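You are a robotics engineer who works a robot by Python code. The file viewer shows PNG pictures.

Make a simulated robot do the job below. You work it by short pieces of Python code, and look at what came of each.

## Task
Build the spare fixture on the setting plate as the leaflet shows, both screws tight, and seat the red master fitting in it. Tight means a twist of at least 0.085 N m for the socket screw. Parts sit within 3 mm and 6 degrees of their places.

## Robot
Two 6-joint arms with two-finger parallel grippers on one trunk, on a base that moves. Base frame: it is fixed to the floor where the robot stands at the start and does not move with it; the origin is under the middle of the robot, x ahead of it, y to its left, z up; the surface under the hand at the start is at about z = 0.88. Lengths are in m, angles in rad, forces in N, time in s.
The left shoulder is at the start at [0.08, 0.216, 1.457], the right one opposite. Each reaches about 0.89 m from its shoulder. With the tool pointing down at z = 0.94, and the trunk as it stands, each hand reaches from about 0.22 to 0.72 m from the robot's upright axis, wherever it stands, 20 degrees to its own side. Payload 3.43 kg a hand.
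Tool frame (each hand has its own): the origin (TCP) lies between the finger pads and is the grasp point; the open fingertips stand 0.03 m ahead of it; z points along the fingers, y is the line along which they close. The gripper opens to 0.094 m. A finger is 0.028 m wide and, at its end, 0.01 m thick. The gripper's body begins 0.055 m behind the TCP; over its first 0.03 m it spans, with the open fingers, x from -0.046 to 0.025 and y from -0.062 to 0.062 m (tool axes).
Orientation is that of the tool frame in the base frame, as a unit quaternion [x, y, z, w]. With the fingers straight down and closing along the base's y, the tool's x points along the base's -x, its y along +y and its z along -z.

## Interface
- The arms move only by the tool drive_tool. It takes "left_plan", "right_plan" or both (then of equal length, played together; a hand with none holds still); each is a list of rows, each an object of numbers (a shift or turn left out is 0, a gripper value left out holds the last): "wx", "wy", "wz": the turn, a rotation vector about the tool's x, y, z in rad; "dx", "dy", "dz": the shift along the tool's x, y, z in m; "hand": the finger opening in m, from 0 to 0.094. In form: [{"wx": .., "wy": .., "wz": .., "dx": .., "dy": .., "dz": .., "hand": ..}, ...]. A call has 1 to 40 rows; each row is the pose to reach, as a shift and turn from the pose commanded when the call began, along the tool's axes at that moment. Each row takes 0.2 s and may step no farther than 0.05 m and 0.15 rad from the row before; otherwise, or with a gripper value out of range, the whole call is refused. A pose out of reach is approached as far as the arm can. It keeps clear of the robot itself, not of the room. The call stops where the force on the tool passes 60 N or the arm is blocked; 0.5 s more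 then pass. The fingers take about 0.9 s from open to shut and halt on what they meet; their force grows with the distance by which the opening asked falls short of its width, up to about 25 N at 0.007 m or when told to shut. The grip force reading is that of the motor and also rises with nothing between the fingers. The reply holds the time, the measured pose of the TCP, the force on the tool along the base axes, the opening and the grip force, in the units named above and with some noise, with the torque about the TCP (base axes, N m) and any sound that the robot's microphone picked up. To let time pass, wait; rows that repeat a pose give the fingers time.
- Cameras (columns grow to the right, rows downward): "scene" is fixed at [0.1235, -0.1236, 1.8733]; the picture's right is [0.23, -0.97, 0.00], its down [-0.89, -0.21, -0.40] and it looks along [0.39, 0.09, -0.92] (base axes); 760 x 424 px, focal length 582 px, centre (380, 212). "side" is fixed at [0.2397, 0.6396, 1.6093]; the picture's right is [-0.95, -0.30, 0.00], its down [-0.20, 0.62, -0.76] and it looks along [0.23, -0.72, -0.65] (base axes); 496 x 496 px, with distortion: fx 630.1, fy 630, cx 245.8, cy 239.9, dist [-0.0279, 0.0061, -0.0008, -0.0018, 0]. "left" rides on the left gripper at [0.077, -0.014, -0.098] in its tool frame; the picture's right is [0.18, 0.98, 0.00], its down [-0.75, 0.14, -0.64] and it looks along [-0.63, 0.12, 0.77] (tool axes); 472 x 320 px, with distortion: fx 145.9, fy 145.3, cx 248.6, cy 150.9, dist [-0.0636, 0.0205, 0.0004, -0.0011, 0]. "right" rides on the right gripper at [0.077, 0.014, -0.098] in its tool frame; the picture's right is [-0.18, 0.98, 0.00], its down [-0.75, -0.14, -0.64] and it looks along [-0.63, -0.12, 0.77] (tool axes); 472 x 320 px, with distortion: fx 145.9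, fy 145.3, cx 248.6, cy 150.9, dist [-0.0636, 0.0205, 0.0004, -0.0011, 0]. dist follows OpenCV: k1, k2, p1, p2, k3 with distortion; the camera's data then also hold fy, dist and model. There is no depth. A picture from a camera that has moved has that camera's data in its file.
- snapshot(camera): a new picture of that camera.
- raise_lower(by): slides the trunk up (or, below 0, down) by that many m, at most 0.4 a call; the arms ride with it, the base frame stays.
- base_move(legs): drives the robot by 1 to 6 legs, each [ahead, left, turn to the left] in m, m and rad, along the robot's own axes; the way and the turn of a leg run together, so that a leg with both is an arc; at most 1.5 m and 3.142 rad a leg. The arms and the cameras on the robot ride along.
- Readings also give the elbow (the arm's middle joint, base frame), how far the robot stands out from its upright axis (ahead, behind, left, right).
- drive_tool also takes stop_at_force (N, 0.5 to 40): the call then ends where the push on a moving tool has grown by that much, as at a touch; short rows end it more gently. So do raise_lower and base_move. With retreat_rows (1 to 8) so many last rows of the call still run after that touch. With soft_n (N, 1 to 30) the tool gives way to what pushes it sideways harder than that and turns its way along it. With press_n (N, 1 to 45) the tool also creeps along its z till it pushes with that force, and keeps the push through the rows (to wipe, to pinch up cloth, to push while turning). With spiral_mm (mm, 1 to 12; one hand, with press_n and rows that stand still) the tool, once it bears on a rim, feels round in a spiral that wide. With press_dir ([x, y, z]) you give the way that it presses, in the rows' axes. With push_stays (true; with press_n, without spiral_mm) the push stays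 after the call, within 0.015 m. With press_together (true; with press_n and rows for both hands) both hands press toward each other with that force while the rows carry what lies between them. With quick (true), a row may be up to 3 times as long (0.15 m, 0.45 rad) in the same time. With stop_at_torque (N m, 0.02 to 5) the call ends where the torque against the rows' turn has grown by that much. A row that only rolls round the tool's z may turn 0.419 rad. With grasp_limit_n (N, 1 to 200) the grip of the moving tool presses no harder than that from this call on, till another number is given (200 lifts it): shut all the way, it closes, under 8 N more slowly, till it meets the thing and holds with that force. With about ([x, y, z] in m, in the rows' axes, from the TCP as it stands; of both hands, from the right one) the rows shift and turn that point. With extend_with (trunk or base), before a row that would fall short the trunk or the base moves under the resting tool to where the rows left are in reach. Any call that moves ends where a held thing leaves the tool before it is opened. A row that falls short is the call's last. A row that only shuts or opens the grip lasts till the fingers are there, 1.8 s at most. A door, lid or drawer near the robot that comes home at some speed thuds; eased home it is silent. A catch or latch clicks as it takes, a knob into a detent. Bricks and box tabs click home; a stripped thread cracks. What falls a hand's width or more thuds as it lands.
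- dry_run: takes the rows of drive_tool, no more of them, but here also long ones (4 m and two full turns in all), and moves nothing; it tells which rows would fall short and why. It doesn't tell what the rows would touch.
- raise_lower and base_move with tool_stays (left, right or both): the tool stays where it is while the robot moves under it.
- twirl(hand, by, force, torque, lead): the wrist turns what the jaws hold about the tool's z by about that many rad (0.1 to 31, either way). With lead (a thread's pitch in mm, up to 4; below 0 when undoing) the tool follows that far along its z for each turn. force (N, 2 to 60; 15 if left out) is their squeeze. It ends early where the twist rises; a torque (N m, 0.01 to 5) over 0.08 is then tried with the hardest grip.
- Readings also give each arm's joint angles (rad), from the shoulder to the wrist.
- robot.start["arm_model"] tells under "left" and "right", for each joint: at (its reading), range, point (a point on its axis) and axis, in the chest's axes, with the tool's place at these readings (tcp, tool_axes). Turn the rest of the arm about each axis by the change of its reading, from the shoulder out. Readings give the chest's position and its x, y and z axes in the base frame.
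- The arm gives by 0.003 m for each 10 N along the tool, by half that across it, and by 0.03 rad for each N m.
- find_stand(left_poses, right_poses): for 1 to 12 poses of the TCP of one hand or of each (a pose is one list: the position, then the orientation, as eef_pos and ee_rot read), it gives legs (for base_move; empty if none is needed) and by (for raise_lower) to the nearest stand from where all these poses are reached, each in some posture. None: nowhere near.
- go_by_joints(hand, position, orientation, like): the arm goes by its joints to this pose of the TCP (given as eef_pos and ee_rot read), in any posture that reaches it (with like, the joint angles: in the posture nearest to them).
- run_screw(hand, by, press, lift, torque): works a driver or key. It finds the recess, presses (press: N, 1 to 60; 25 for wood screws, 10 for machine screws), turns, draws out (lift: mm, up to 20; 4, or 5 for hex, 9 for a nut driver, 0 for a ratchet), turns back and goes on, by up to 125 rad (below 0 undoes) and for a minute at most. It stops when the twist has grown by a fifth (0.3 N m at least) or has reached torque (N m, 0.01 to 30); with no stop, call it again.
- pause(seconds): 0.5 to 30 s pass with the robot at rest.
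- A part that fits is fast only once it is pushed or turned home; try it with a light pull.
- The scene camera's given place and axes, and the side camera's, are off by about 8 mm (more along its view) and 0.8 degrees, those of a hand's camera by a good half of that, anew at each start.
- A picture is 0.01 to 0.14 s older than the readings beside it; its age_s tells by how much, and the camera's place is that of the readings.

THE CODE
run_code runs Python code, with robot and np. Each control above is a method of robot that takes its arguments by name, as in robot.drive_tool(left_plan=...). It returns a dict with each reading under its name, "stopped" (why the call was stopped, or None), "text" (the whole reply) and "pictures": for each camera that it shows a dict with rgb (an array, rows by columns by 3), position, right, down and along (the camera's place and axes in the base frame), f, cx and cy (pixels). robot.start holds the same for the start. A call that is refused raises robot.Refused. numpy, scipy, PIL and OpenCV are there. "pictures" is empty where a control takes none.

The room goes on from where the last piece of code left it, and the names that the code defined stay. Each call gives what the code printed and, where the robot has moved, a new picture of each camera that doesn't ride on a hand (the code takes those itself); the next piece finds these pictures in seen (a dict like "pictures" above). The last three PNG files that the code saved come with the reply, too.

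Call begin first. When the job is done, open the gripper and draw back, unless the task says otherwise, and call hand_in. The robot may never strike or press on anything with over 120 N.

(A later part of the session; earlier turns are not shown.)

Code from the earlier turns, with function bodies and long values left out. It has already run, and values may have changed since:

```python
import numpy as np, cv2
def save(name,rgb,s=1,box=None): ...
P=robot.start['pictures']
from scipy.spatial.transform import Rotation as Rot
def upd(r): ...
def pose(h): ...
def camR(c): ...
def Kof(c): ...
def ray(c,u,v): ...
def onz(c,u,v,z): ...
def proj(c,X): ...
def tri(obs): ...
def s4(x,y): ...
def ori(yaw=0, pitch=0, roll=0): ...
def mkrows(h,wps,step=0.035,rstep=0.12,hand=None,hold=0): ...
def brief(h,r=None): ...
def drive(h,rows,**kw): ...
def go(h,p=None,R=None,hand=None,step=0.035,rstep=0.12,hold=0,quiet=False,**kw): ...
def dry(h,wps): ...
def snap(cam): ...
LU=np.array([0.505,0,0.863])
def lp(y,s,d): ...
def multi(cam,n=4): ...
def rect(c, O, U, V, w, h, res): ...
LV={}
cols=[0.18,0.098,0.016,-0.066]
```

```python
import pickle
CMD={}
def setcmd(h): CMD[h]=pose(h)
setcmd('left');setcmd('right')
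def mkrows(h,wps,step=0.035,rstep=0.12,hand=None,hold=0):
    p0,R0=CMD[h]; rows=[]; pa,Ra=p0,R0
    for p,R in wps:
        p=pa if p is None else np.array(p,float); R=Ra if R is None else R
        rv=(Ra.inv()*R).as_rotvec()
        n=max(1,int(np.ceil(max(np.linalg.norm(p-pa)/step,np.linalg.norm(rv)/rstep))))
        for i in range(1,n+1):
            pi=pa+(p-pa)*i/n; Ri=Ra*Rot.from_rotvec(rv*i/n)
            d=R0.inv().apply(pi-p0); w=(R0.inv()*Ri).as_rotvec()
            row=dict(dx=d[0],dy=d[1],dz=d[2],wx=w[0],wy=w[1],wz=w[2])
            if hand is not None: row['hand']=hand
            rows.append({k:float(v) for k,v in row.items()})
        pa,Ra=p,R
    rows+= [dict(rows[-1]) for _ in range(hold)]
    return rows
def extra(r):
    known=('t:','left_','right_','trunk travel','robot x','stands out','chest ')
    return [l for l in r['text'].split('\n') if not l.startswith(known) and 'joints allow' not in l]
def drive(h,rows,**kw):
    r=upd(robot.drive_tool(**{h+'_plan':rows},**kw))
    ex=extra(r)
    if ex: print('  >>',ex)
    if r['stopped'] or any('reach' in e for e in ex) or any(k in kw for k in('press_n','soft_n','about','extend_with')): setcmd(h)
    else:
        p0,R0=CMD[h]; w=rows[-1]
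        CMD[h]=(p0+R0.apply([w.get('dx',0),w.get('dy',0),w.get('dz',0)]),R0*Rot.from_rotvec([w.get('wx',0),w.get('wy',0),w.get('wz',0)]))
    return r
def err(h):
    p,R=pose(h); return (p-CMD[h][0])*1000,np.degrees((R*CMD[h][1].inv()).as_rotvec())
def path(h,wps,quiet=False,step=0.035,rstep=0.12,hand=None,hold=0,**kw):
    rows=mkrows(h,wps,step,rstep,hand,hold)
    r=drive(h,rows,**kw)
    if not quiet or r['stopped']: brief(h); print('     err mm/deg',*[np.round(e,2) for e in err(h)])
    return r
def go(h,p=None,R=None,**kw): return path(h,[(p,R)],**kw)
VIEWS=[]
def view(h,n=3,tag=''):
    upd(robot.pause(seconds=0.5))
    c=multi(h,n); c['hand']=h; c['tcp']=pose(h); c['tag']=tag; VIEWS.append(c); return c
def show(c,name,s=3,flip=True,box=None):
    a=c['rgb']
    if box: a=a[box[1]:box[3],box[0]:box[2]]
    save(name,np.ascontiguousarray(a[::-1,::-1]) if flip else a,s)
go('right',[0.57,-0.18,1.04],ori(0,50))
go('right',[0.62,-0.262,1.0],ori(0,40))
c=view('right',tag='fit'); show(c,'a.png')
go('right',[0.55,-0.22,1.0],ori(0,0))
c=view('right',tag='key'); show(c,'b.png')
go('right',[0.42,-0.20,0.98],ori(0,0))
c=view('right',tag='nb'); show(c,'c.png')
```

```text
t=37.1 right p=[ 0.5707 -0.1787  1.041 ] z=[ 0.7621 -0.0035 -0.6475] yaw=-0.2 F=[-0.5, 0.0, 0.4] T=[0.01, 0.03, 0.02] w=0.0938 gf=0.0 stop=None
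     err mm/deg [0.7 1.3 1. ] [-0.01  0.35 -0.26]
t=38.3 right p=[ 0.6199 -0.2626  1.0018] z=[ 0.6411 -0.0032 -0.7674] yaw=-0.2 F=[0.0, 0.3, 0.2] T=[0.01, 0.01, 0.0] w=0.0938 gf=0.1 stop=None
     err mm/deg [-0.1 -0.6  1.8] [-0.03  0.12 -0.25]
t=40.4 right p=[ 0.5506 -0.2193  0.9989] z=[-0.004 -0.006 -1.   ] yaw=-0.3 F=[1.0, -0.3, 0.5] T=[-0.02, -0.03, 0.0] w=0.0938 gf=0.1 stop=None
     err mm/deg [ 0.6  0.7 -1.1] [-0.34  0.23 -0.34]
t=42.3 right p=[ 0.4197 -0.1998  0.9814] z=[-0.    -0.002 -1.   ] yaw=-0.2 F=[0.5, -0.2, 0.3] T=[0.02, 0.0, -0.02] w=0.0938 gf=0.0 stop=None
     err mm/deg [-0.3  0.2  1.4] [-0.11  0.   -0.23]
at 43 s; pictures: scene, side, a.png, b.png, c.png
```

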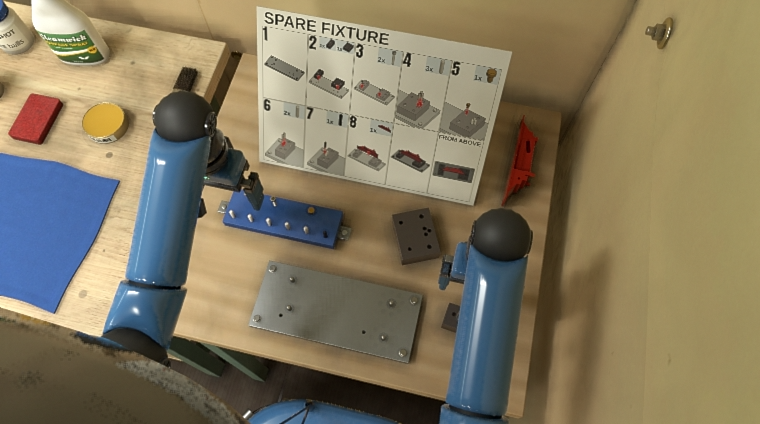

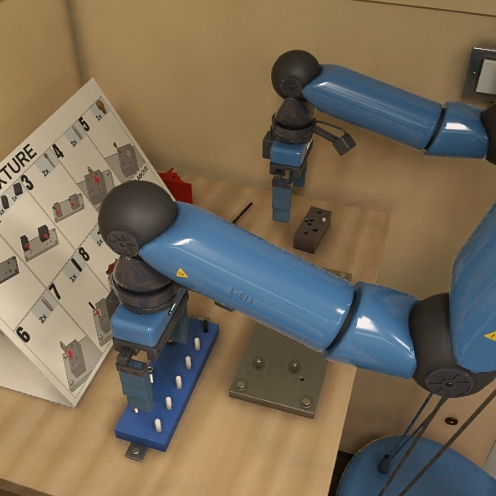

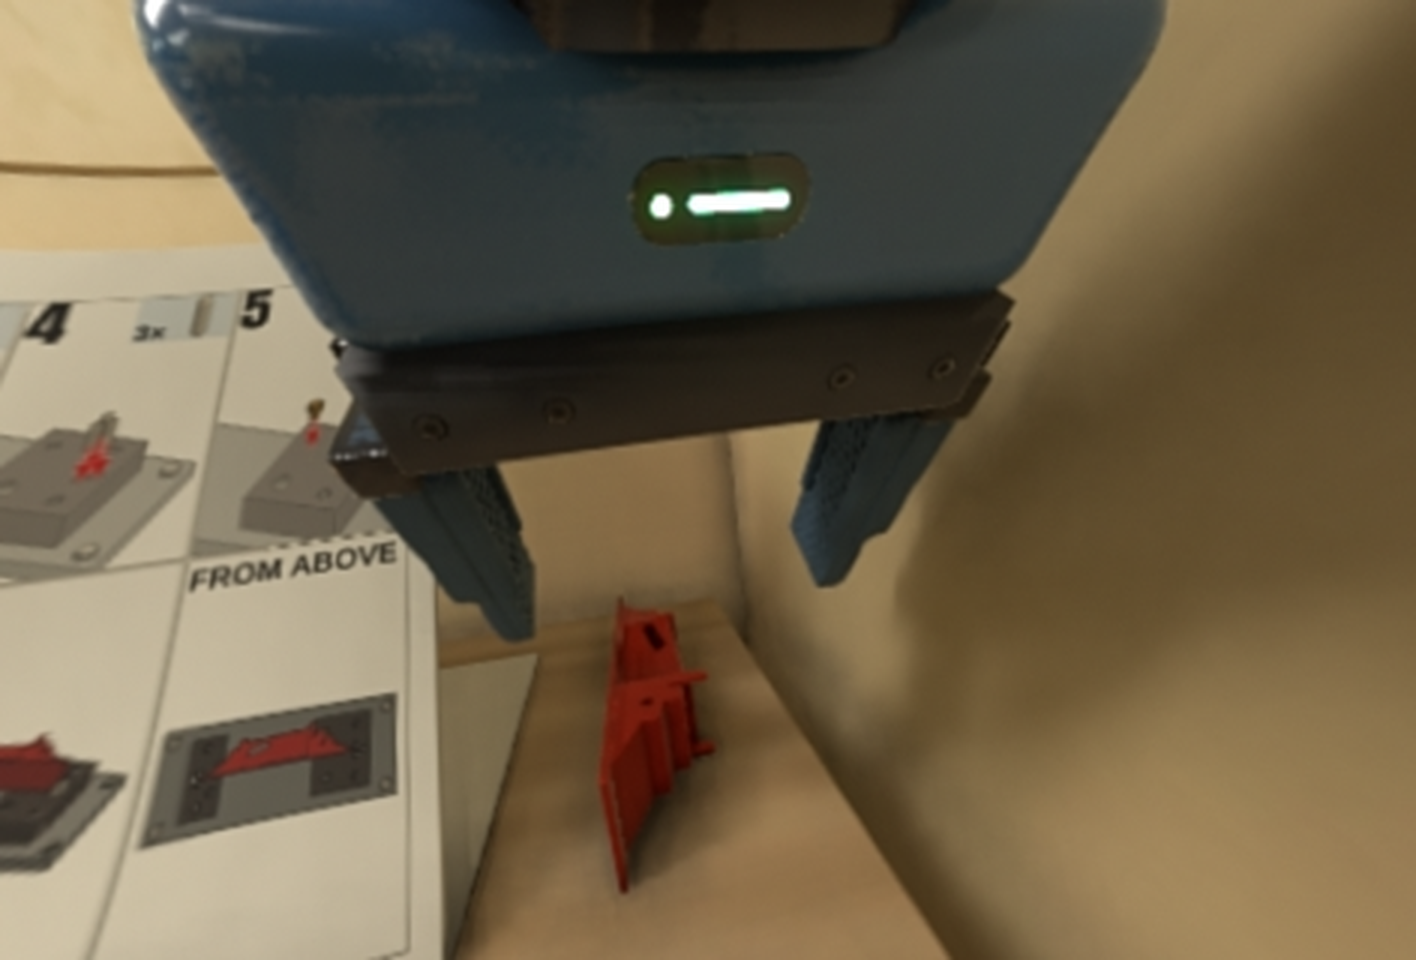

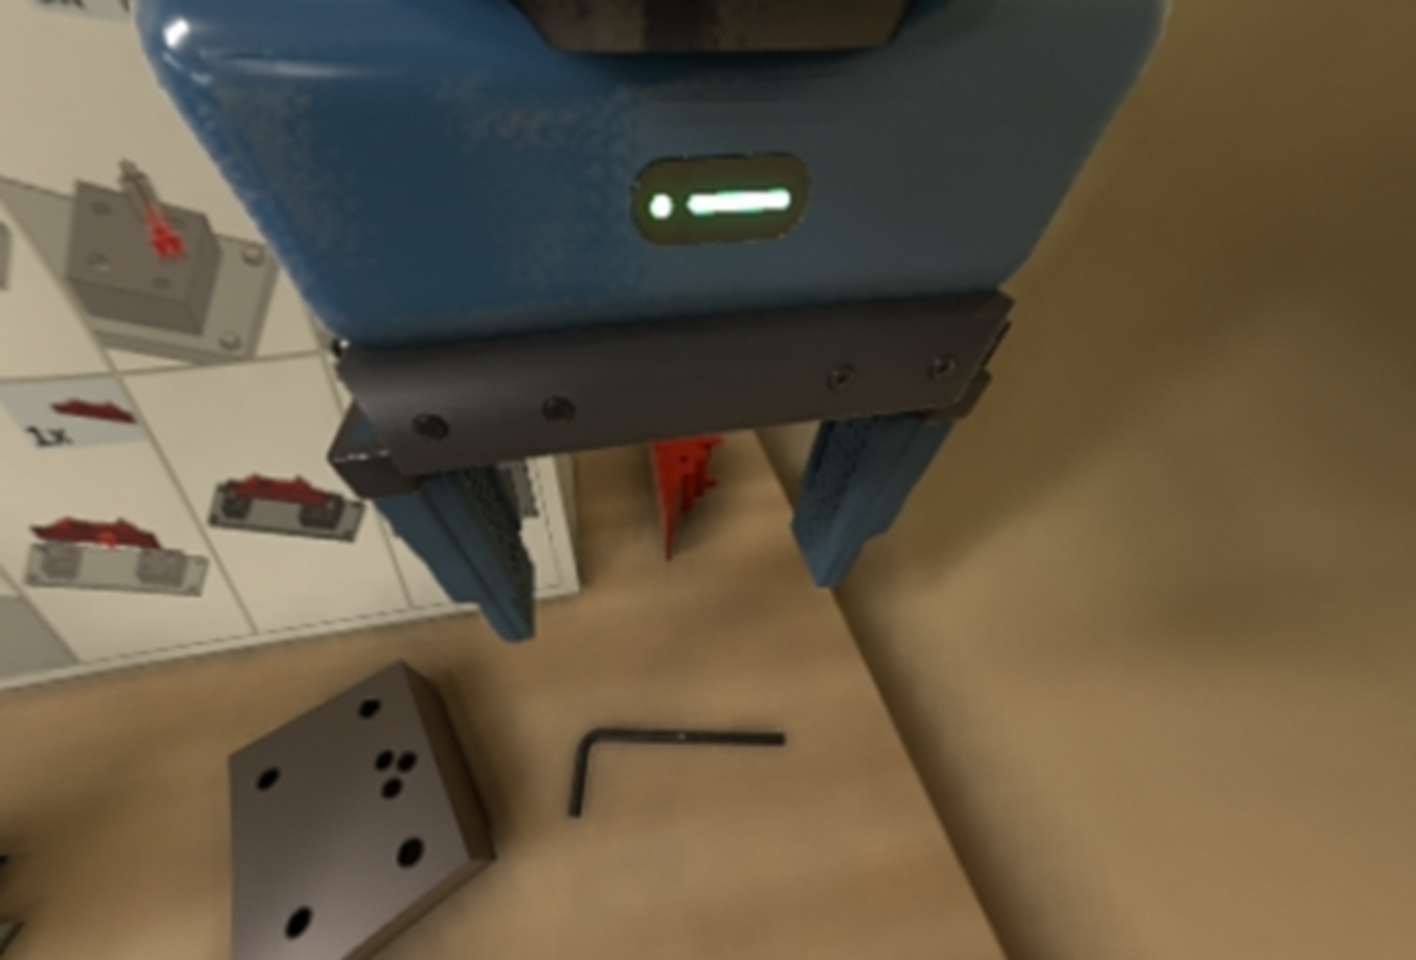

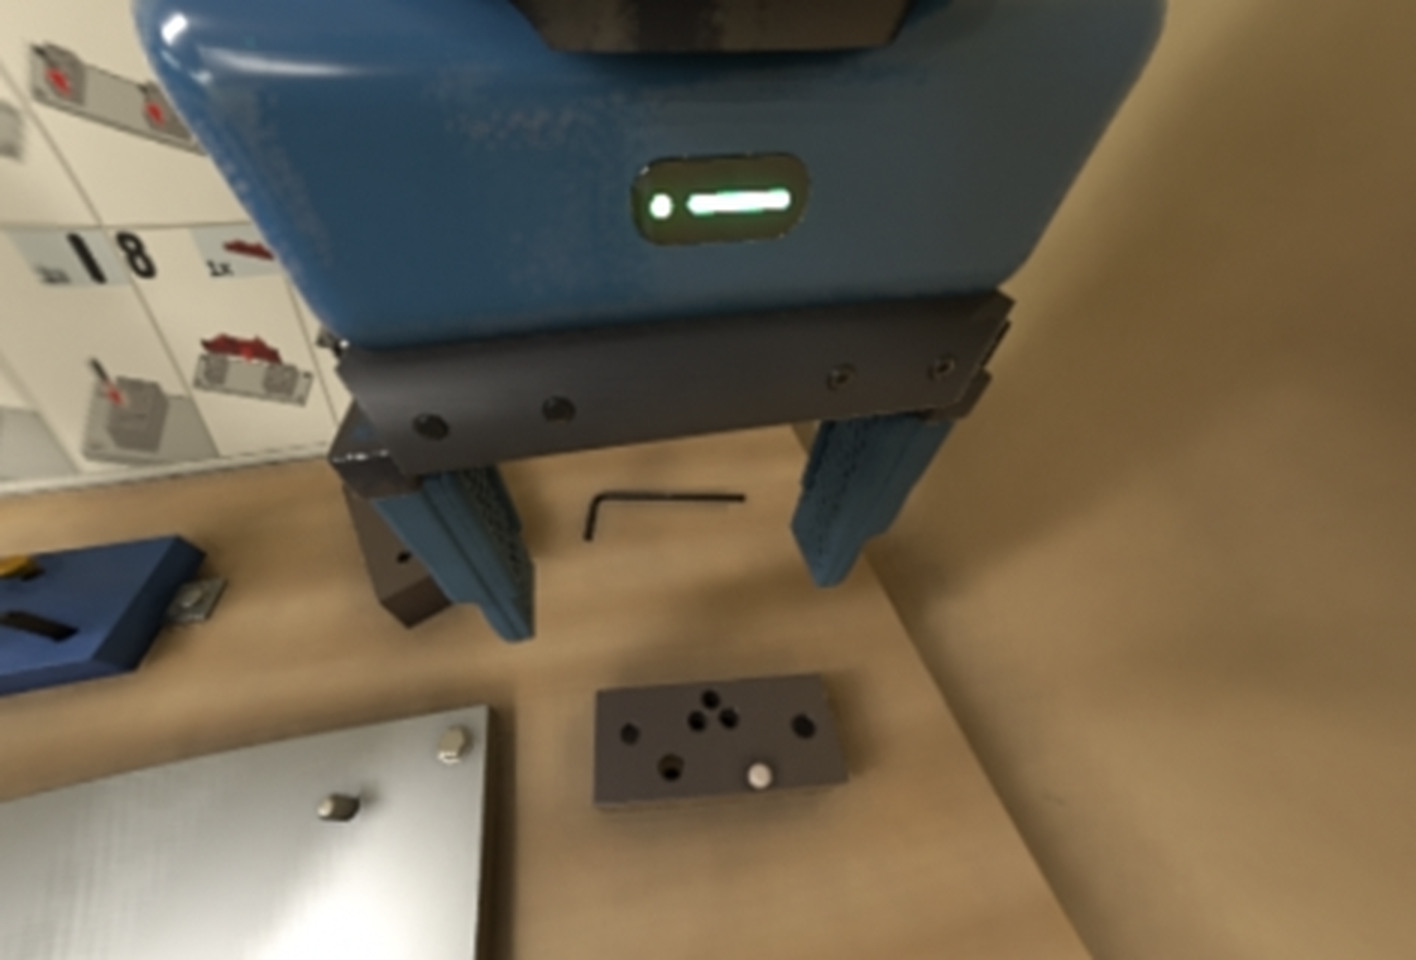

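```python
def lookpose(target,yaw,pitch,dist,off=0.05,side=0.0,roll=0):
    R=ori(yaw,pitch,roll); return np.array(target)-R.apply([off,side,dist]),R
WB=np.array([0.504,-0.101,0.915])
go('right',[0.48,-0.15,1.0],ori(0,0),quiet=True)
for yaw,pitch,dist,off in [(0,0,0.06,0.04),(50,0,0.06,0.04),(100,0,0.06,0.04),(150,0,0.07,0.04),(75,20,0.08,0.03),(0,25,0.08,0.03),(-50,0,0.06,0.04),(-100,0,0.06,0.04),(-150,0,0.07,0.04),(-75,-15,0.08,0.04),(0,-10,0.09,0.04)]:
    p,R=lookpose(WB,yaw,pitch,dist,off)
    t=dry('right',[(p,R)])
    if 'every row' not in t: print(yaw,pitch,t); continue
    go('right',p,R,quiet=True); print(yaw,pitch,*[np.round(e,2) for e in err('right')])
    view('right',tag='wb')
vs=[v for v in VIEWS if v['tag']=='wb']
def sheet(vs,name,nc=3,s=1):
    ims=[v['rgb'][::-1,::-1] for v in vs]
    while len(ims)%nc: ims.append(np.zeros_like(ims[0]))
    save(name,np.vstack([np.hstack(ims[i:i+nc]) for i in range(0,len(ims),nc)]),s)
sheet(vs,'a.png')
```

```text
0 0 [ 0.8 -0.2 -1.1] [ 0.    0.11 -0.46]
50 0 [ 0.29 -0.44  0.4 ] [ 0.16  0.2  -0.1 ]
100 0 [ 1.25 -0.99  0.1 ] [ 0.07  0.09 -0.51]
150 0 [ 1.24 -0.4  -1.3 ] [ 0.03  0.11 -0.13]
75 20 [ 1.79  0.9  -1.64] [ 0.09  0.27 -0.63]
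0 25 [ 1.82 -0.5   0.42] [ 0.19  0.04 -0.31]
-50 0 [ 0.79 -0.66 -0.6 ] [-0.06  0.15 -0.41]
-100 0 [ 2.45  1.09 -0.1 ] [ 0.25  0.06 -0.55]
-150 0 [ 0.34  1.5  -0.3 ] [-0.06  0.22 -0.68]
-75 -15 [ 1.34 -0.08 -0.42] [ 0.12  0.28 -0.21]
0 -10 [ 2.88 -0.8  -0.39] [-0.01 -0.02 -0.11]
at 75 s; pictures: scene, side, a.png
```

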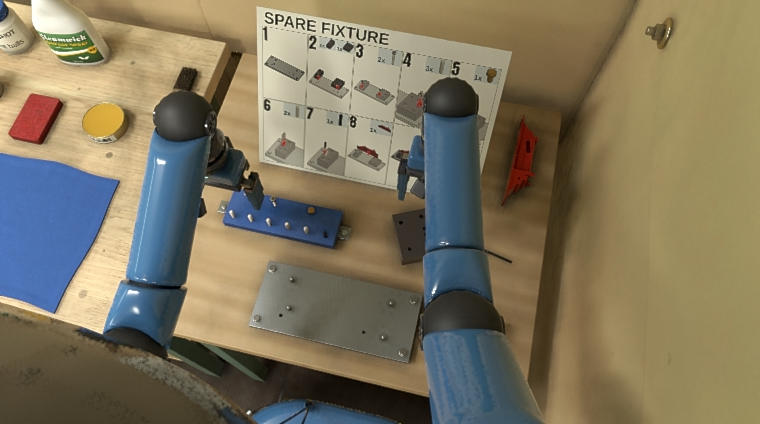

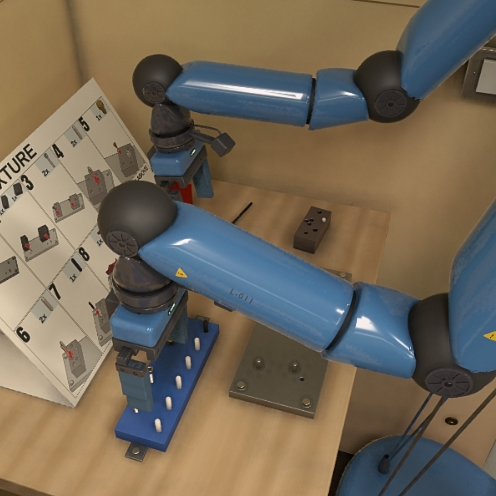

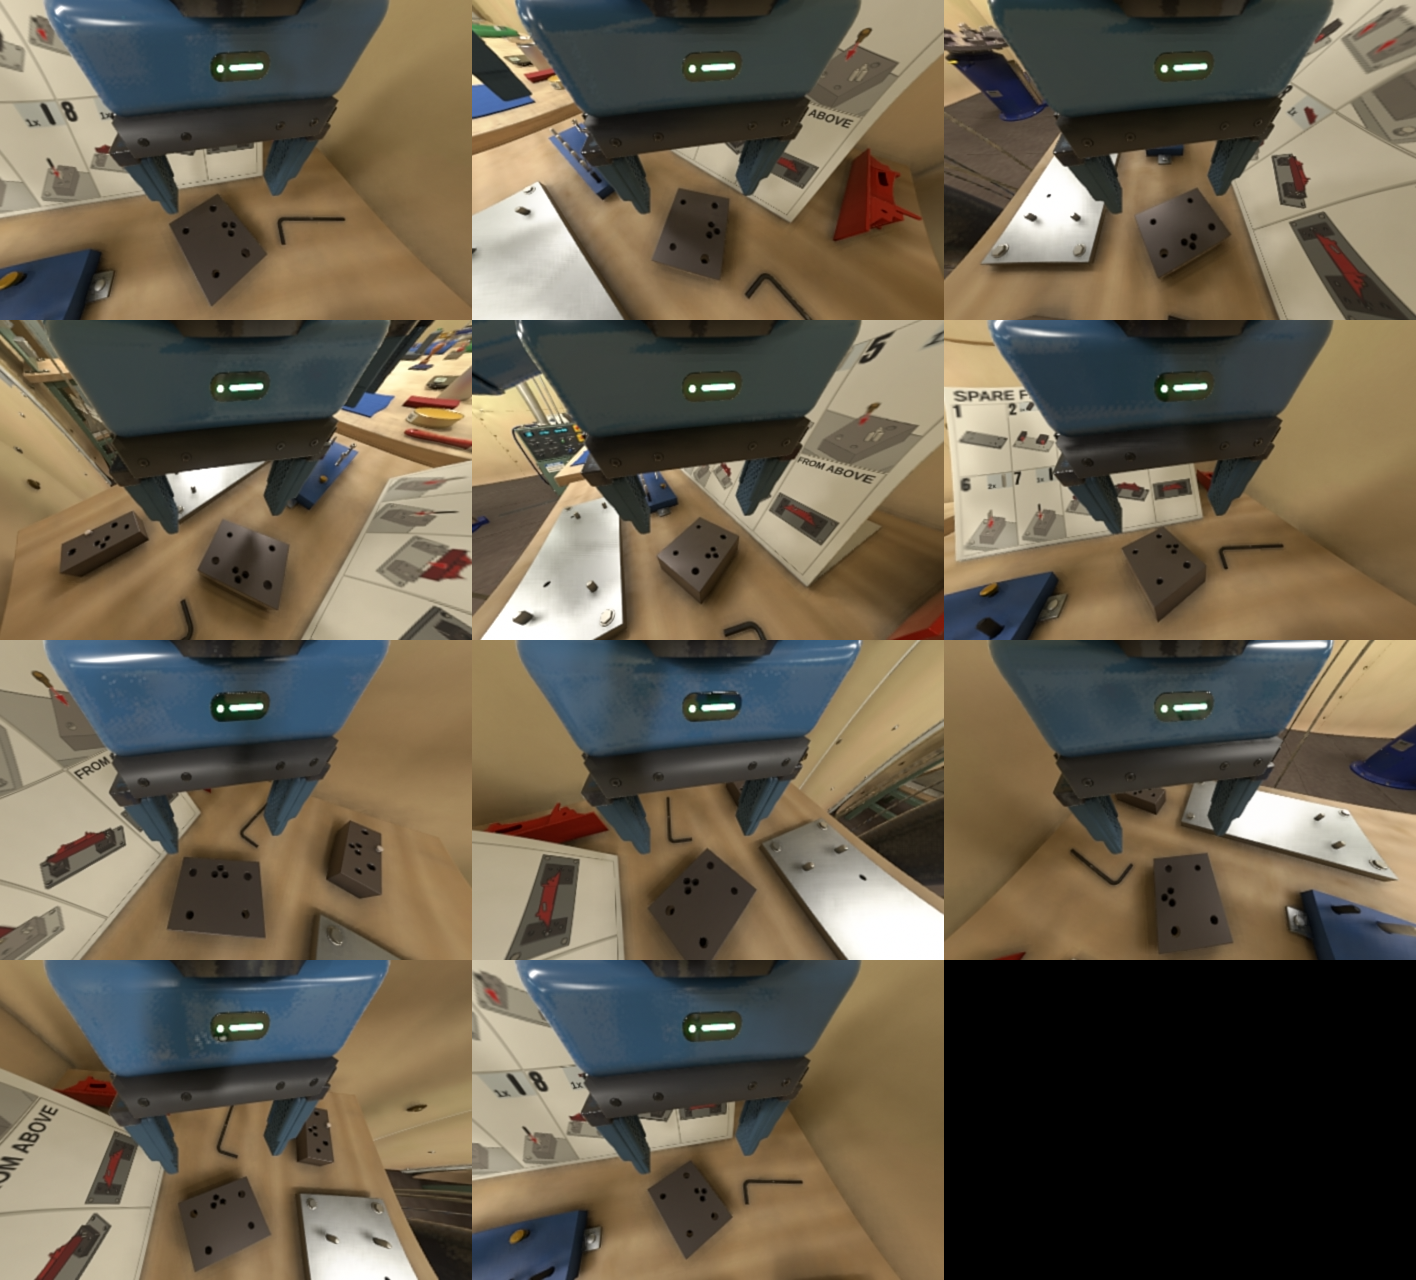

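```python
def top(c,cx,cy,z,w=0.12,h=0.12,res=0.00025):
    # top view: up = +x, right = -y
    return rect(c,[cx+h/2,cy+w/2,z],[0,-1,0],[-1,0,0],w,h,res)
def top2xy(u,v,cx,cy,w=0.12,h=0.12,res=0.00025): return np.array([cx+h/2-(v+.5)*res, cy+w/2-(u+.5)*res])
def grid(ims,name,nc=4,s=1):
    ims=list(ims)
    while len(ims)%nc: ims.append(np.zeros_like(ims[0]))
    save(name,np.vstack([np.hstack(ims[i:i+nc]) for i in range(0,len(ims),nc)]),s)
grid([top(v,0.504,-0.101,0.908,res=0.00033) for v in vs],'a.png')
```

```text
at 75 s; pictures: a.png
```

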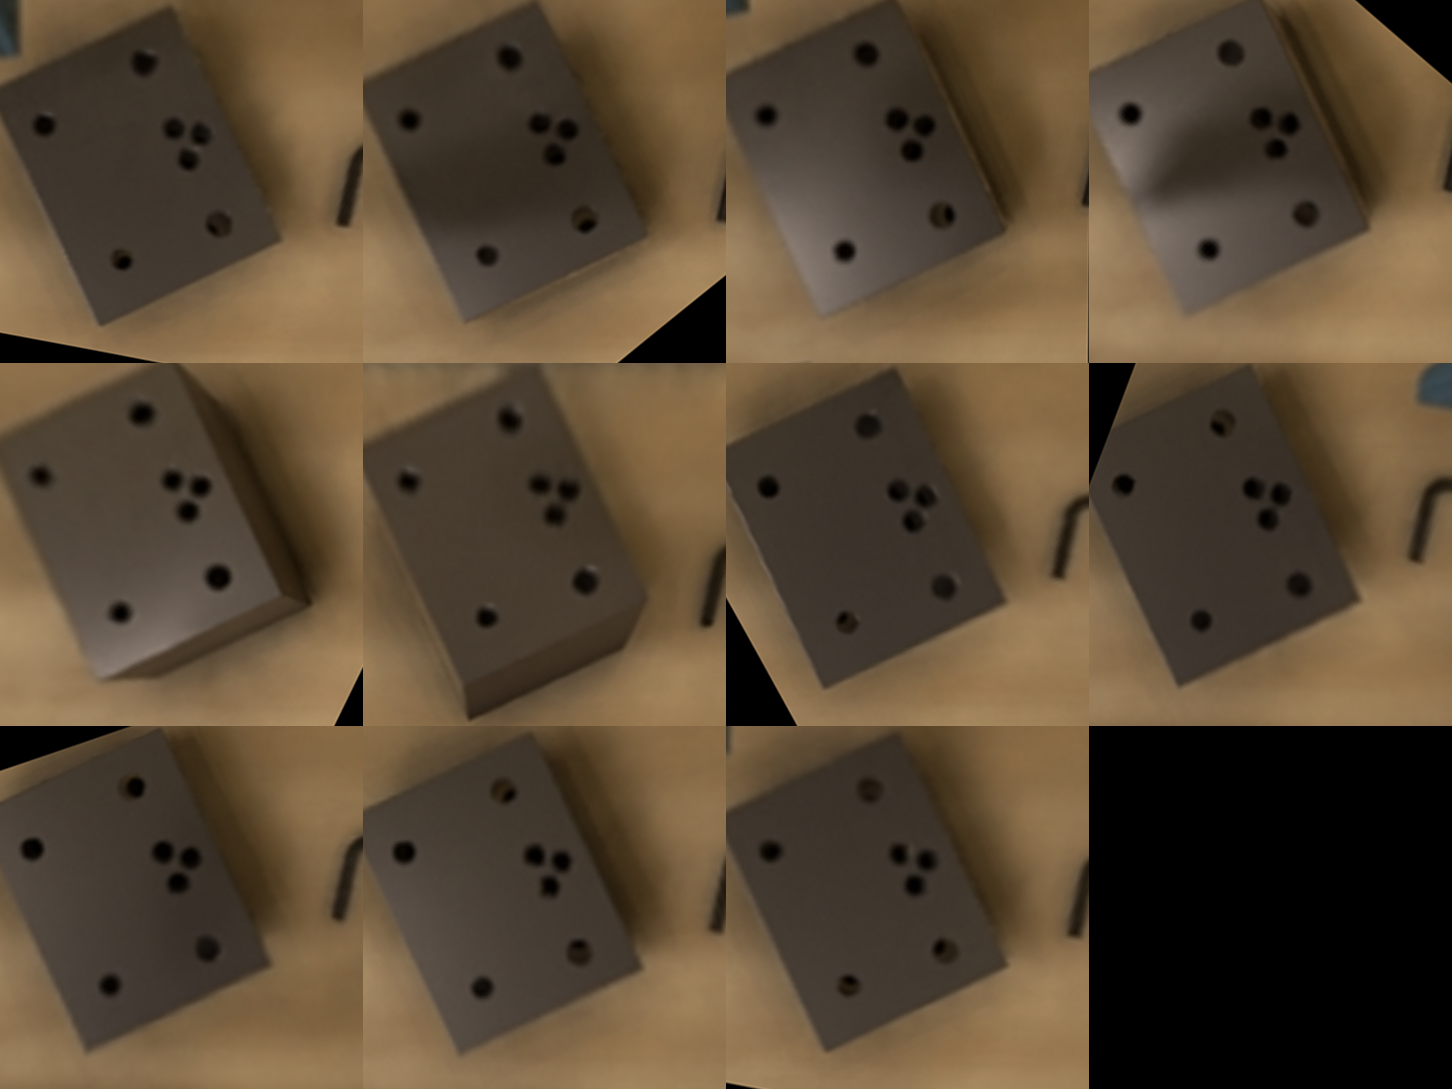

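```python
from scipy.optimize import least_squares
from scipy import ndimage as ndi
def gray(im): return im.astype(float).mean(2)
def fitcircle(c,X,r0,search=0.003,sign=1,chan=None,res=0.0001):
    # circle on the plane z=X[2] near X; sign=1 dark inside
    W=2*(search+r0*1.8); im=top(c,X[0],X[1],X[2],W,W,res)
    if (im.sum(2)==0).mean()>0.03: return None
    g=np.log(gray(im)+12) if chan is None else chan(im.astype(float))
    g=g*sign; n=g.shape[0]; R=r0/res
    yy,xx=np.mgrid[-int(1.5*R):int(1.5*R)+1,-int(1.5*R):int(1.5*R)+1]; rr=np.hypot(xx,yy)
    k=((rr>R)&(rr<1.35*R)).astype(float); k/=k.sum(); k2=((rr<R)&(rr>0.5*R)).astype(float); k-=k2/k2.sum()
    resp=cv2.filter2D(g,-1,k); Y,Xg=np.mgrid[:n,:n]; resp[np.hypot(Xg-n/2,Y-n/2)>search/res]=-1e9
    v,u=np.unravel_index(resp.argmax(),resp.shape); sc_=resp.max(); gs=ndi.gaussian_filter(g if chan is not None else gray(im)*sign,2)
    cen=np.array([u,v],float); Rf=R
    for it in range(2):
        th=np.linspace(0,2*np.pi,48,endpoint=False); rs=np.linspace(0.65*R,1.3*R,40)
        pr=ndi.map_coordinates(gs,[cen[1]+np.outer(np.sin(th),rs),cen[0]+np.outer(np.cos(th),rs)],order=1)
        gr=np.gradient(pr,axis=1); i=gr.argmax(1); w=np.clip(gr.max(1),0,None); ok=(i>0)&(i<39)&(w>0)
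        if ok.sum()<16: return None
        pts=cen+np.c_[np.cos(th),np.sin(th)][ok]*rs[i][ok,None]
        s=least_squares(lambda q:np.hypot(*(pts-q[:2]).T)-q[2],[*cen,R],loss='cauchy',f_scale=2); cen=s.x[:2]; Rf=s.x[2]
    xy=top2xy(cen[0],cen[1],X[0],X[1],W,W,res); rms=np.sqrt(np.mean(s.fun**2))*res
    P3=np.array([*xy,X[2]])
    return dict(P=P3,uv=proj(c,P3)[0],r=Rf*res,rms=rms,score=sc_,n=ok.sum())
# hole seeds from tile 1
seed={'wA':(45,125,.0033),'wD1':(145,63,.004),'wP1':(174,129,.0032),'wP3':(200,134,.0032),'wP2':(189,160,.0032),'wD2':(218,224,.004),'wS':(122,260,.0033)}
LM={k:np.array([*top2xy(u,v,0.504,-0.101,res=0.00033),0.908]) for k,(u,v,r) in seed.items()}
LR={k:r for k,(u,v,r) in seed.items()}
OBS=[]
for v in vs:
    f=fitcircle(v,LM['wA'],LR['wA'],0.007); off=f['P']-LM['wA']
    line=''
    for k in LM:
        f=fitcircle(v,LM[k]+off,LR[k],0.002)
        if f: line+=f" {k}:{f['r']*2e3:.1f}/{f['rms']*1e3:.2f}"
        if f and f['rms']<0.0004: OBS.append((v,k,f['uv']))
    print(off*1000,line)
NOM={}
for h in('left','right'):
    c=P[h]; p=np.array(robot.start[h+'_eef_pos']); R=Rot.from_quat(robot.start[h+'_ee_rot'])
    print(h,R.inv().apply(c['position']-p))
```

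```text
[-0.118   0.5319  0.    ]  wA:6.7/0.30 wD1:8.2/0.55 wP1:6.5/0.25 wP3:6.4/0.24 wP2:6.5/0.31 wD2:8.3/0.26 wS:6.6/0.26
[ 1.5314 -0.3395  0.    ]  wA:6.3/0.34 wD1:7.5/0.36 wP1:6.3/0.29 wP3:6.4/0.22 wP2:6.8/0.22 wD2:8.5/0.17 wS:6.8/0.23
[3.0744 1.695  0.    ]  wA:6.2/0.28 wD1:7.6/0.21 wP1:7.0/0.18 wP3:6.7/0.22 wP2:6.8/0.17 wD2:8.3/0.21 wS:6.4/0.32
[3.6836 1.2515 0.    ]  wA:6.7/0.27 wD1:8.5/0.19 wP1:6.9/0.17 wP3:6.8/0.36 wP2:6.7/0.23 wD2:8.3/0.21 wS:6.4/0.31
[3.9052 1.3693 0.    ]  wA:6.2/0.19 wD1:7.1/0.52 wP1:6.4/0.27 wP3:6.2/0.28 wP2:6.7/0.25 wD2:8.2/0.29 wS:6.6/0.45
[1.8048 0.1217 0.    ]  wA:6.3/0.32 wD1:7.6/0.48 wP1:6.3/0.34 wP3:6.7/0.46 wP2:6.5/0.33 wD2:8.0/0.25 wS:6.2/0.28
[0.3642 1.0099 0.    ]  wA:6.8/0.16 wD1:8.1/0.26 wP1:6.8/0.19 wP3:6.5/0.29 wP2:7.0/0.24 wD2:7.8/0.23 wS:7.0/0.17
[1.0764 3.7312 0.    ]  wA:6.9/0.41 wD1:8.4/0.25 wP1:7.0/0.21 wP3:6.7/0.21 wP2:6.8/0.17 wD2:7.7/0.27 wS:6.6/0.17
[0.7568 4.2915 0.    ]  wA:7.2/0.15 wD1:6.3/0.19 wP1:6.8/0.24 wP3:6.8/0.21 wP2:6.7/0.22 wD2:7.9/0.28 wS:6.2/0.30
[-0.2672  1.4727  0.    ]  wA:7.1/0.20 wD1:8.1/0.22 wP1:6.6/0.31 wP3:6.1/0.27 wP2:6.0/0.35 wD2:8.4/0.22 wS:6.6/0.25
[0.1299 0.2853 0.    ]  wA:6.6/0.27 wD1:8.1/0.22 wP1:6.0/0.36 wP3:6.4/0.34 wP2:5.9/0.28 wD2:8.3/0.25 wS:6.9/0.20
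left [ 0.0772 -0.0142 -0.0982]
right [ 0.0769  0.0167 -0.0972]
at 75 s; pictures: none, as the robot has not moved
```

```python
for v in VIEWS:
    p,R=v['tcp']; print(v['hand'],R.inv().apply(v['position']-p)*1000, R.inv().apply(v['along']),R.inv().apply(v['right']))
r=robot.snapshot(camera='right'); print(r.keys())
```

```text
right [ 78.3186  14.144  -97.1083] [-0.6304 -0.1187  0.7671] [-0.1841  0.9829  0.0007]
right [ 76.8835  14.647  -98.1537] [-0.633  -0.1167  0.7655] [-0.1846  0.9828 -0.0028]
right [ 76.4144  13.9891 -97.5   ] [-0.632  -0.1171  0.7662] [-0.1821  0.9833  0.0002]
right [ 76.8158  14.8867 -97.0467] [-0.6317 -0.1176  0.7662] [-0.1812  0.9835  0.0014]
right [ 77.374   14.8794 -97.024 ] [-0.6316 -0.1192  0.7662] [-0.184   0.9829  0.0013]
right [ 74.8167  15.5637 -96.5549] [-0.6313 -0.1208  0.7661] [-0.186   0.9826  0.0015]
right [ 77.0866  14.812  -97.8413] [-0.631  -0.1171  0.767 ] [-0.1848  0.9827 -0.0019]
right [ 77.2728  14.4417 -99.7139] [-0.6314 -0.1188  0.7664] [-0.1851  0.9828 -0.0002]
right [ 78.0286  15.4147 -98.944 ] [-0.6296 -0.1159  0.7683] [-0.1829  0.9831 -0.0015]
right [ 77.1877  14.5993 -97.2387] [-0.6311 -0.1168  0.7669] [-0.182   0.9833  0.    ]
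right [ 76.6366  13.4761 -97.6228] [-0.6286 -0.1186  0.7687] [-0.1842  0.9829  0.0011]
right [ 76.7973  13.483  -98.4427] [-0.634  -0.1181  0.7643] [-0.1828  0.9831  0.0004]
right [ 76.1001  12.7614 -97.2723] [-0.6301 -0.1169  0.7676] [-0.1825  0.9833 -0.0001]
right [ 78.7045  16.4199 -96.0144] [-0.6292 -0.119   0.7681] [-0.1852  0.9827  0.0005]
dict_keys(['stopped', 'text', 'taken', 'pictures'])
at 75 s; pictures: none, as the robot has not moved
```

```python
specs=[(0,0,0.06,0.04),(50,0,0.06,0.04),(100,0,0.06,0.04),(150,0,0.07,0.04),(75,20,0.08,0.03),(0,25,0.08,0.03),(-50,0,0.06,0.04),(-100,0,0.06,0.04),(-150,0,0.07,0.04),(-75,-15,0.08,0.04),(0,-10,0.09,0.04)]
for v,s_ in zip(vs,specs): v['cmd']=lookpose(WB,*s_)
MT={'right':np.array([0.077,0.0143,-0.098]),'left':np.array([0.077,-0.0143,-0.098])}
def orth(M): return Rot.from_matrix(M)
MR={}
MR['right']=Rot.concatenate([v['tcp'][1].inv()*orth(camR(v)) for v in VIEWS if v['hand']=='right']).mean()
M=MR['right'].as_matrix(); print(M.T)
MR['left']=Rot.from_matrix(np.diag([1,-1,1])@M@np.diag([-1,1,1])); print(MR['left'].as_matrix().T)
def toolfromcam(v):
    R=orth(camR(v))*MR[v['hand']].inv(); return v['position']-R.apply(MT[v['hand']]),R
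def mkcam(v,tp,q):
    p,R=tp; h=v['hand']; Rc=(R*Rot.from_rotvec(q[3:6])*MR[h]).as_matrix()
    c=dict(v); c['position']=p+R.apply(MT[h]+q[:3]); c['right'],c['down'],c['along']=Rc.T; return c
def ba(obs,src,verbose=True):
    names=sorted({k for _,k,_ in obs}); x0=np.r_[np.zeros(6),np.concatenate([LM[k] for k in names])]
    tps={id(v):src(v) for v,_,_ in obs}
    def f(x):
        cams={id(v):mkcam(v,tps[id(v)],x[:6]) for v,_,_ in obs}
        return np.concatenate([proj(cams[id(v)],x[6+3*names.index(k):9+3*names.index(k)])[0]-uv for v,k,uv in obs])
    s=least_squares(f,x0,loss='soft_l1',f_scale=0.5)
    print('rms',np.sqrt(np.mean(s.fun**2)),'mount',s.x[:3]*1000,np.degrees(s.x[3:6]))
    if verbose:
        for i,k in enumerate(names): print('   ',k,s.x[6+3*i:9+3*i])
    return s
for n,src in dict(cam=toolfromcam,tcp=lambda v:v['tcp'],cmd=lambda v:v['cmd']).items():
    print(n); s=ba(OBS,src)
for v in vs: print((toolfromcam(v)[0]-v['cmd'][0])*1000,np.degrees((toolfromcam(v)[1]*v['cmd'][1].inv()).as_rotvec()),(v['tcp'][0]-v['cmd'][0])*1000)
```

```text
[[-0.1837  0.983   0.    ]
 [-0.7537 -0.1408 -0.642 ]
 [-0.631  -0.1179  0.7667]]
[[ 0.1837  0.983  -0.    ]
 [-0.7537  0.1408 -0.642 ]
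 [-0.631   0.1179  0.7667]]
cam
rms 0.5757943108501861 mount [  2.3544  -0.7195 -26.9841] [-0.3786  0.8194 -4.0867]
    wA [ 0.523  -0.0468  0.9106]
    wD1 [ 0.5487 -0.0826  0.9114]
    wD2 [ 0.4905 -0.1148  0.9118]
    wP1 [ 0.5252 -0.0954  0.9113]
    wP2 [ 0.5141 -0.1019  0.9115]
    wP3 [ 0.5237 -0.1058  0.9111]
    wS [ 0.4746 -0.0794  0.9117]
tcp
rms 0.5231053303296124 mount [  1.2646   2.4794 -50.0912] [-0.9061  1.789   0.4451]
    wA [ 0.5306 -0.0434  0.9128]
    wD1 [ 0.5555 -0.0852  0.915 ]
    wD2 [ 0.4889 -0.1155  0.9141]
    wP1 [ 0.5287 -0.0972  0.9131]
    wP2 [ 0.5159 -0.1034  0.9135]
    wP3 [ 0.5261 -0.1084  0.9129]
    wS [ 0.4747 -0.0754  0.9141]
cmd
rms 0.42862566699184923 mount [-0.3654  0.5787  3.8094] [-0.0779 -0.4367 -0.699 ]
    wA [ 0.5226 -0.0556  0.9098]
    wD1 [ 0.5428 -0.0874  0.9105]
    wD2 [ 0.4914 -0.1126  0.9097]
    wP1 [ 0.5222 -0.0975  0.91  ]
    wP2 [ 0.5123 -0.1026  0.9099]
    wP3 [ 0.5205 -0.1064  0.9097]
    wS [ 0.4794 -0.0815  0.9096]
[ 1.0709  0.3267 -1.7944] [-0.0869  0.0868 -0.3164] [ 0.8 -0.3 -0.9]
[-0.1406 -0.5026 -0.6031] [ 0.1392  0.1173 -0.3716] [ 0.3885 -0.5418  0.3   ]
[-0.1396  0.9354 -1.0657] [-0.0465  0.1489 -0.4081] [ 1.1459 -1.0923  0.3   ]
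[ 1.112  -0.8832 -1.5819] [-0.068   0.1719 -0.3357] [ 1.341 -0.3   -1.4  ]
[ 1.4312  0.1146 -0.1663] [ 0.1262  0.2661 -0.5449] [ 1.6854  0.8991 -1.736 ]
[0.8044 0.8736 0.3947] [ 0.1584  0.1576 -0.2488] [ 2.2202 -0.5     0.2168]
[ 1.1029  0.2593 -1.3782] [ 0.0026  0.2631 -0.315 ] [ 0.8885 -0.1582 -0.6   ]
[ 1.3453  1.2104 -0.8116] [ 0.2701  0.0673 -0.4173] [ 2.2459  1.0923 -0.2   ]
[-0.4786  1.7465  0.2478] [ 0.0269  0.3551 -0.3986] [ 0.441  1.3   -0.5  ]
[ 0.0073 -0.7537 -1.5256] [ 0.0302  0.4246 -0.2886] [ 1.241   0.1205 -0.5213]
[ 0.5012  1.0074 -2.2723] [-0.0365  0.11   -0.315 ] [ 2.7794 -1.     -0.4868]
at 75 s; pictures: none, as the robot has not moved
```

```python
p0,R0=lookpose(WB,0,0,0.06,0.04)
go('right',p0,R0,quiet=True)
def holesoff(c):
    d=[]
    for k in ('wA','wP1','wP2','wP3'):
        f=fitcircle(c,LM[k],LR[k],0.003); d.append(f['P']-LM[k])
    return np.mean(d,0)[:2]*1000
T=[]
for d in [(0,0,0),(0,0,0),(0.0005,0,0),(0.001,0,0),(0.002,0,0),(0,0,0),(0,0.001,0),(0,0.002,0),(0,0,0),(0,0.03,0),(0,0,0),(0.03,0,0),(0,0,0),(0,0,0.02),(0,0,0)]:
    go('right',p0+d,R0,quiet=True); e1=err('right')[0]
    c=view('right',2,tag='t'); c['cmd']=CMD['right']
    cc=mkcam(c,CMD['right'],np.zeros(6))
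    print(np.array(d)*1000,'tcp',np.round(e1,1),np.round(err('right')[0],1),np.round(err('right')[1],2),'cam',np.round((toolfromcam(c)[0]-CMD['right'][0])*1000,1),'img',np.round(-holesoff(cc),2))
```

```text
[0 0 0] tcp [1.3 0.2 0.1] [ 0.9  0.7 -0.4] [ 0.    0.46 -0.23] cam [-0.5  2.1 -2.3] img [-0.87  2.04]
[0 0 0] tcp [ 0.7  0.7 -0.2] [ 0.7  0.7 -0.3] [ 0.11  0.34 -0.34] cam [-0.6  2.1 -2.3] img [-1.01  2.  ]
[0.5 0.  0. ] tcp [ 0.4  0.7 -0.7] [ 1.1  1.1 -0.4] [ 0.23  0.34 -0.23] cam [ 0.1  1.8 -1.3] img [-1.42  2.07]
[1. 0. 0.] tcp [0.4 1.3 0.4] [0.6 1.3 0.2] [ 0.23  0.34 -0.23] cam [-0.   1.9 -0.9] img [-1.33  2.07]
[2. 0. 0.] tcp [1.2 0.  0.1] [1.1 0.1 0.1] [ 0.23  0.34 -0.23] cam [ 0.6  1.5 -3.2] img [-1.23  1.75]
[0 0 0] tcp [ 1.1  0.8 -0.2] [ 1.1  0.8 -0.3] [ 0.23  0.46 -0.34] cam [ 0.2  1.7 -1.2] img [-1.21  1.24]
[0. 1. 0.] tcp [ 0.7 -1.4 -0.7] [ 0.9 -1.3 -1. ] [ 0.23  0.34 -0.34] cam [ 1.7  0.6 -2.8] img [-0.82  1.18]
[0. 2. 0.] tcp [ 0.9 -0.9  0.1] [ 1.  -0.8  0.1] [ 0.23  0.34 -0.34] cam [ 0.8  0.7 -0.9] img [-0.53  1.31]
[0 0 0] tcp [ 1.  -0.1 -0.6] [ 1.  -0.1 -0.6] [ 0.23  0.34 -0.34] cam [-1.1  0.8 -0. ] img [-1.46  1.37]
[ 0. 30.  0.] tcp [-0.4  0.6  0.2] [-0.5  0.6  0.1] [ 0.23  0.34 -0.34] cam [ 1.   1.3 -1.3] img [-0.97  1.04]
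[0 0 0] tcp [ 0.3 -0.7  1. ] [ 0.4 -0.6  1. ] [ 0.23  0.46 -0.34] cam [-0.1 -0.6 -0.3] img [-1.2   0.76]
[30.  0.  0.] tcp [0.2 0.4 0.1] [-0.2  0.3  0.2] [ 0.23  0.46 -0.34] cam [-0.6  1.2 -0.6] img [-1.82  2.18]
[0 0 0] tcp [ 3.4  0.5 -0.1] [ 3.3 -0.4  1. ] [ 0.23  0.34 -0.23] cam [ 2.   0.3 -0.5] img [1.42 0.99]
[ 0.  0. 20.] tcp [ 3.2 -0.9  0.1] [ 3.5 -0.9 -0.2] [ 0.23  0.46 -0.23] cam [ 2.   0.6 -1.4] img [1.02 1.03]
[0 0 0] tcp [ 0.3 -1.6 -0.6] [ 0.3 -1.5 -0.6] [ 0.23  0.46 -0.23] cam [ 0.5 -0.4 -0.8] img [-0.15  0.15]
at 93 s; pictures: scene, side
```

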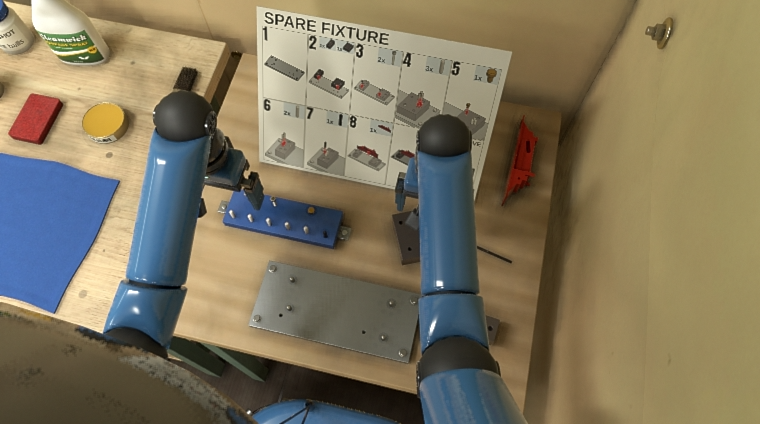

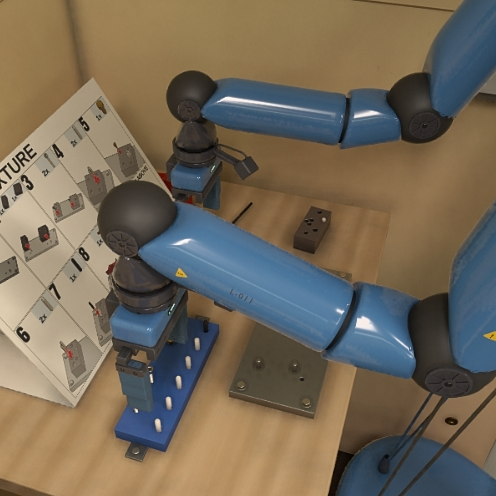

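```python
def view(h,n=3,tag=''):
    upd(robot.pause(seconds=0.5))
    c=multi(h,n); c['hand']=h; c['tcp']=pose(h); c['cmd']=CMD[h]; c['tag']=tag; VIEWS.append(c); return c
def tour(h,items,tag):
    out=[]
    for tg,yaw,pitch,dist,off in items:
        p,R=lookpose(tg,yaw,pitch,dist,off)
        t=dry(h,[(p,R)])
        if 'every row' not in t: print(tg,yaw,pitch,t); continue
        go(h,p,R,quiet=True); out.append(view(h,tag=tag))
    return out
NB=np.array([0.37,-0.22,0.915]); PR=np.array([0.34,-0.08,0.905]); PL=np.array([0.34,0.09,0.905])
v1=tour('right',[(NB,0,0,0.055,0.04),(NB,-45,0,0.055,0.04),(NB,-90,0,0.055,0.03),(NB,-140,0,0.055,0.04),(NB,-60,20,0.07,0.03)],'nb')
v2=tour('right',[(PR,-90,0,0.055,0.04),(PR,0,0,0.055,0.04),(PR,90,0,0.055,0.04),(PR,140,0,0.055,0.04),(PR+[0,.06,0],90,0,0.055,0.04),(PR+[0.05,0,0],45,15,0.07,0.04)],'pr')
sheet(v1+v2,'a.png')
```

```text
at 123 s; pictures: scene, side, a.png
```

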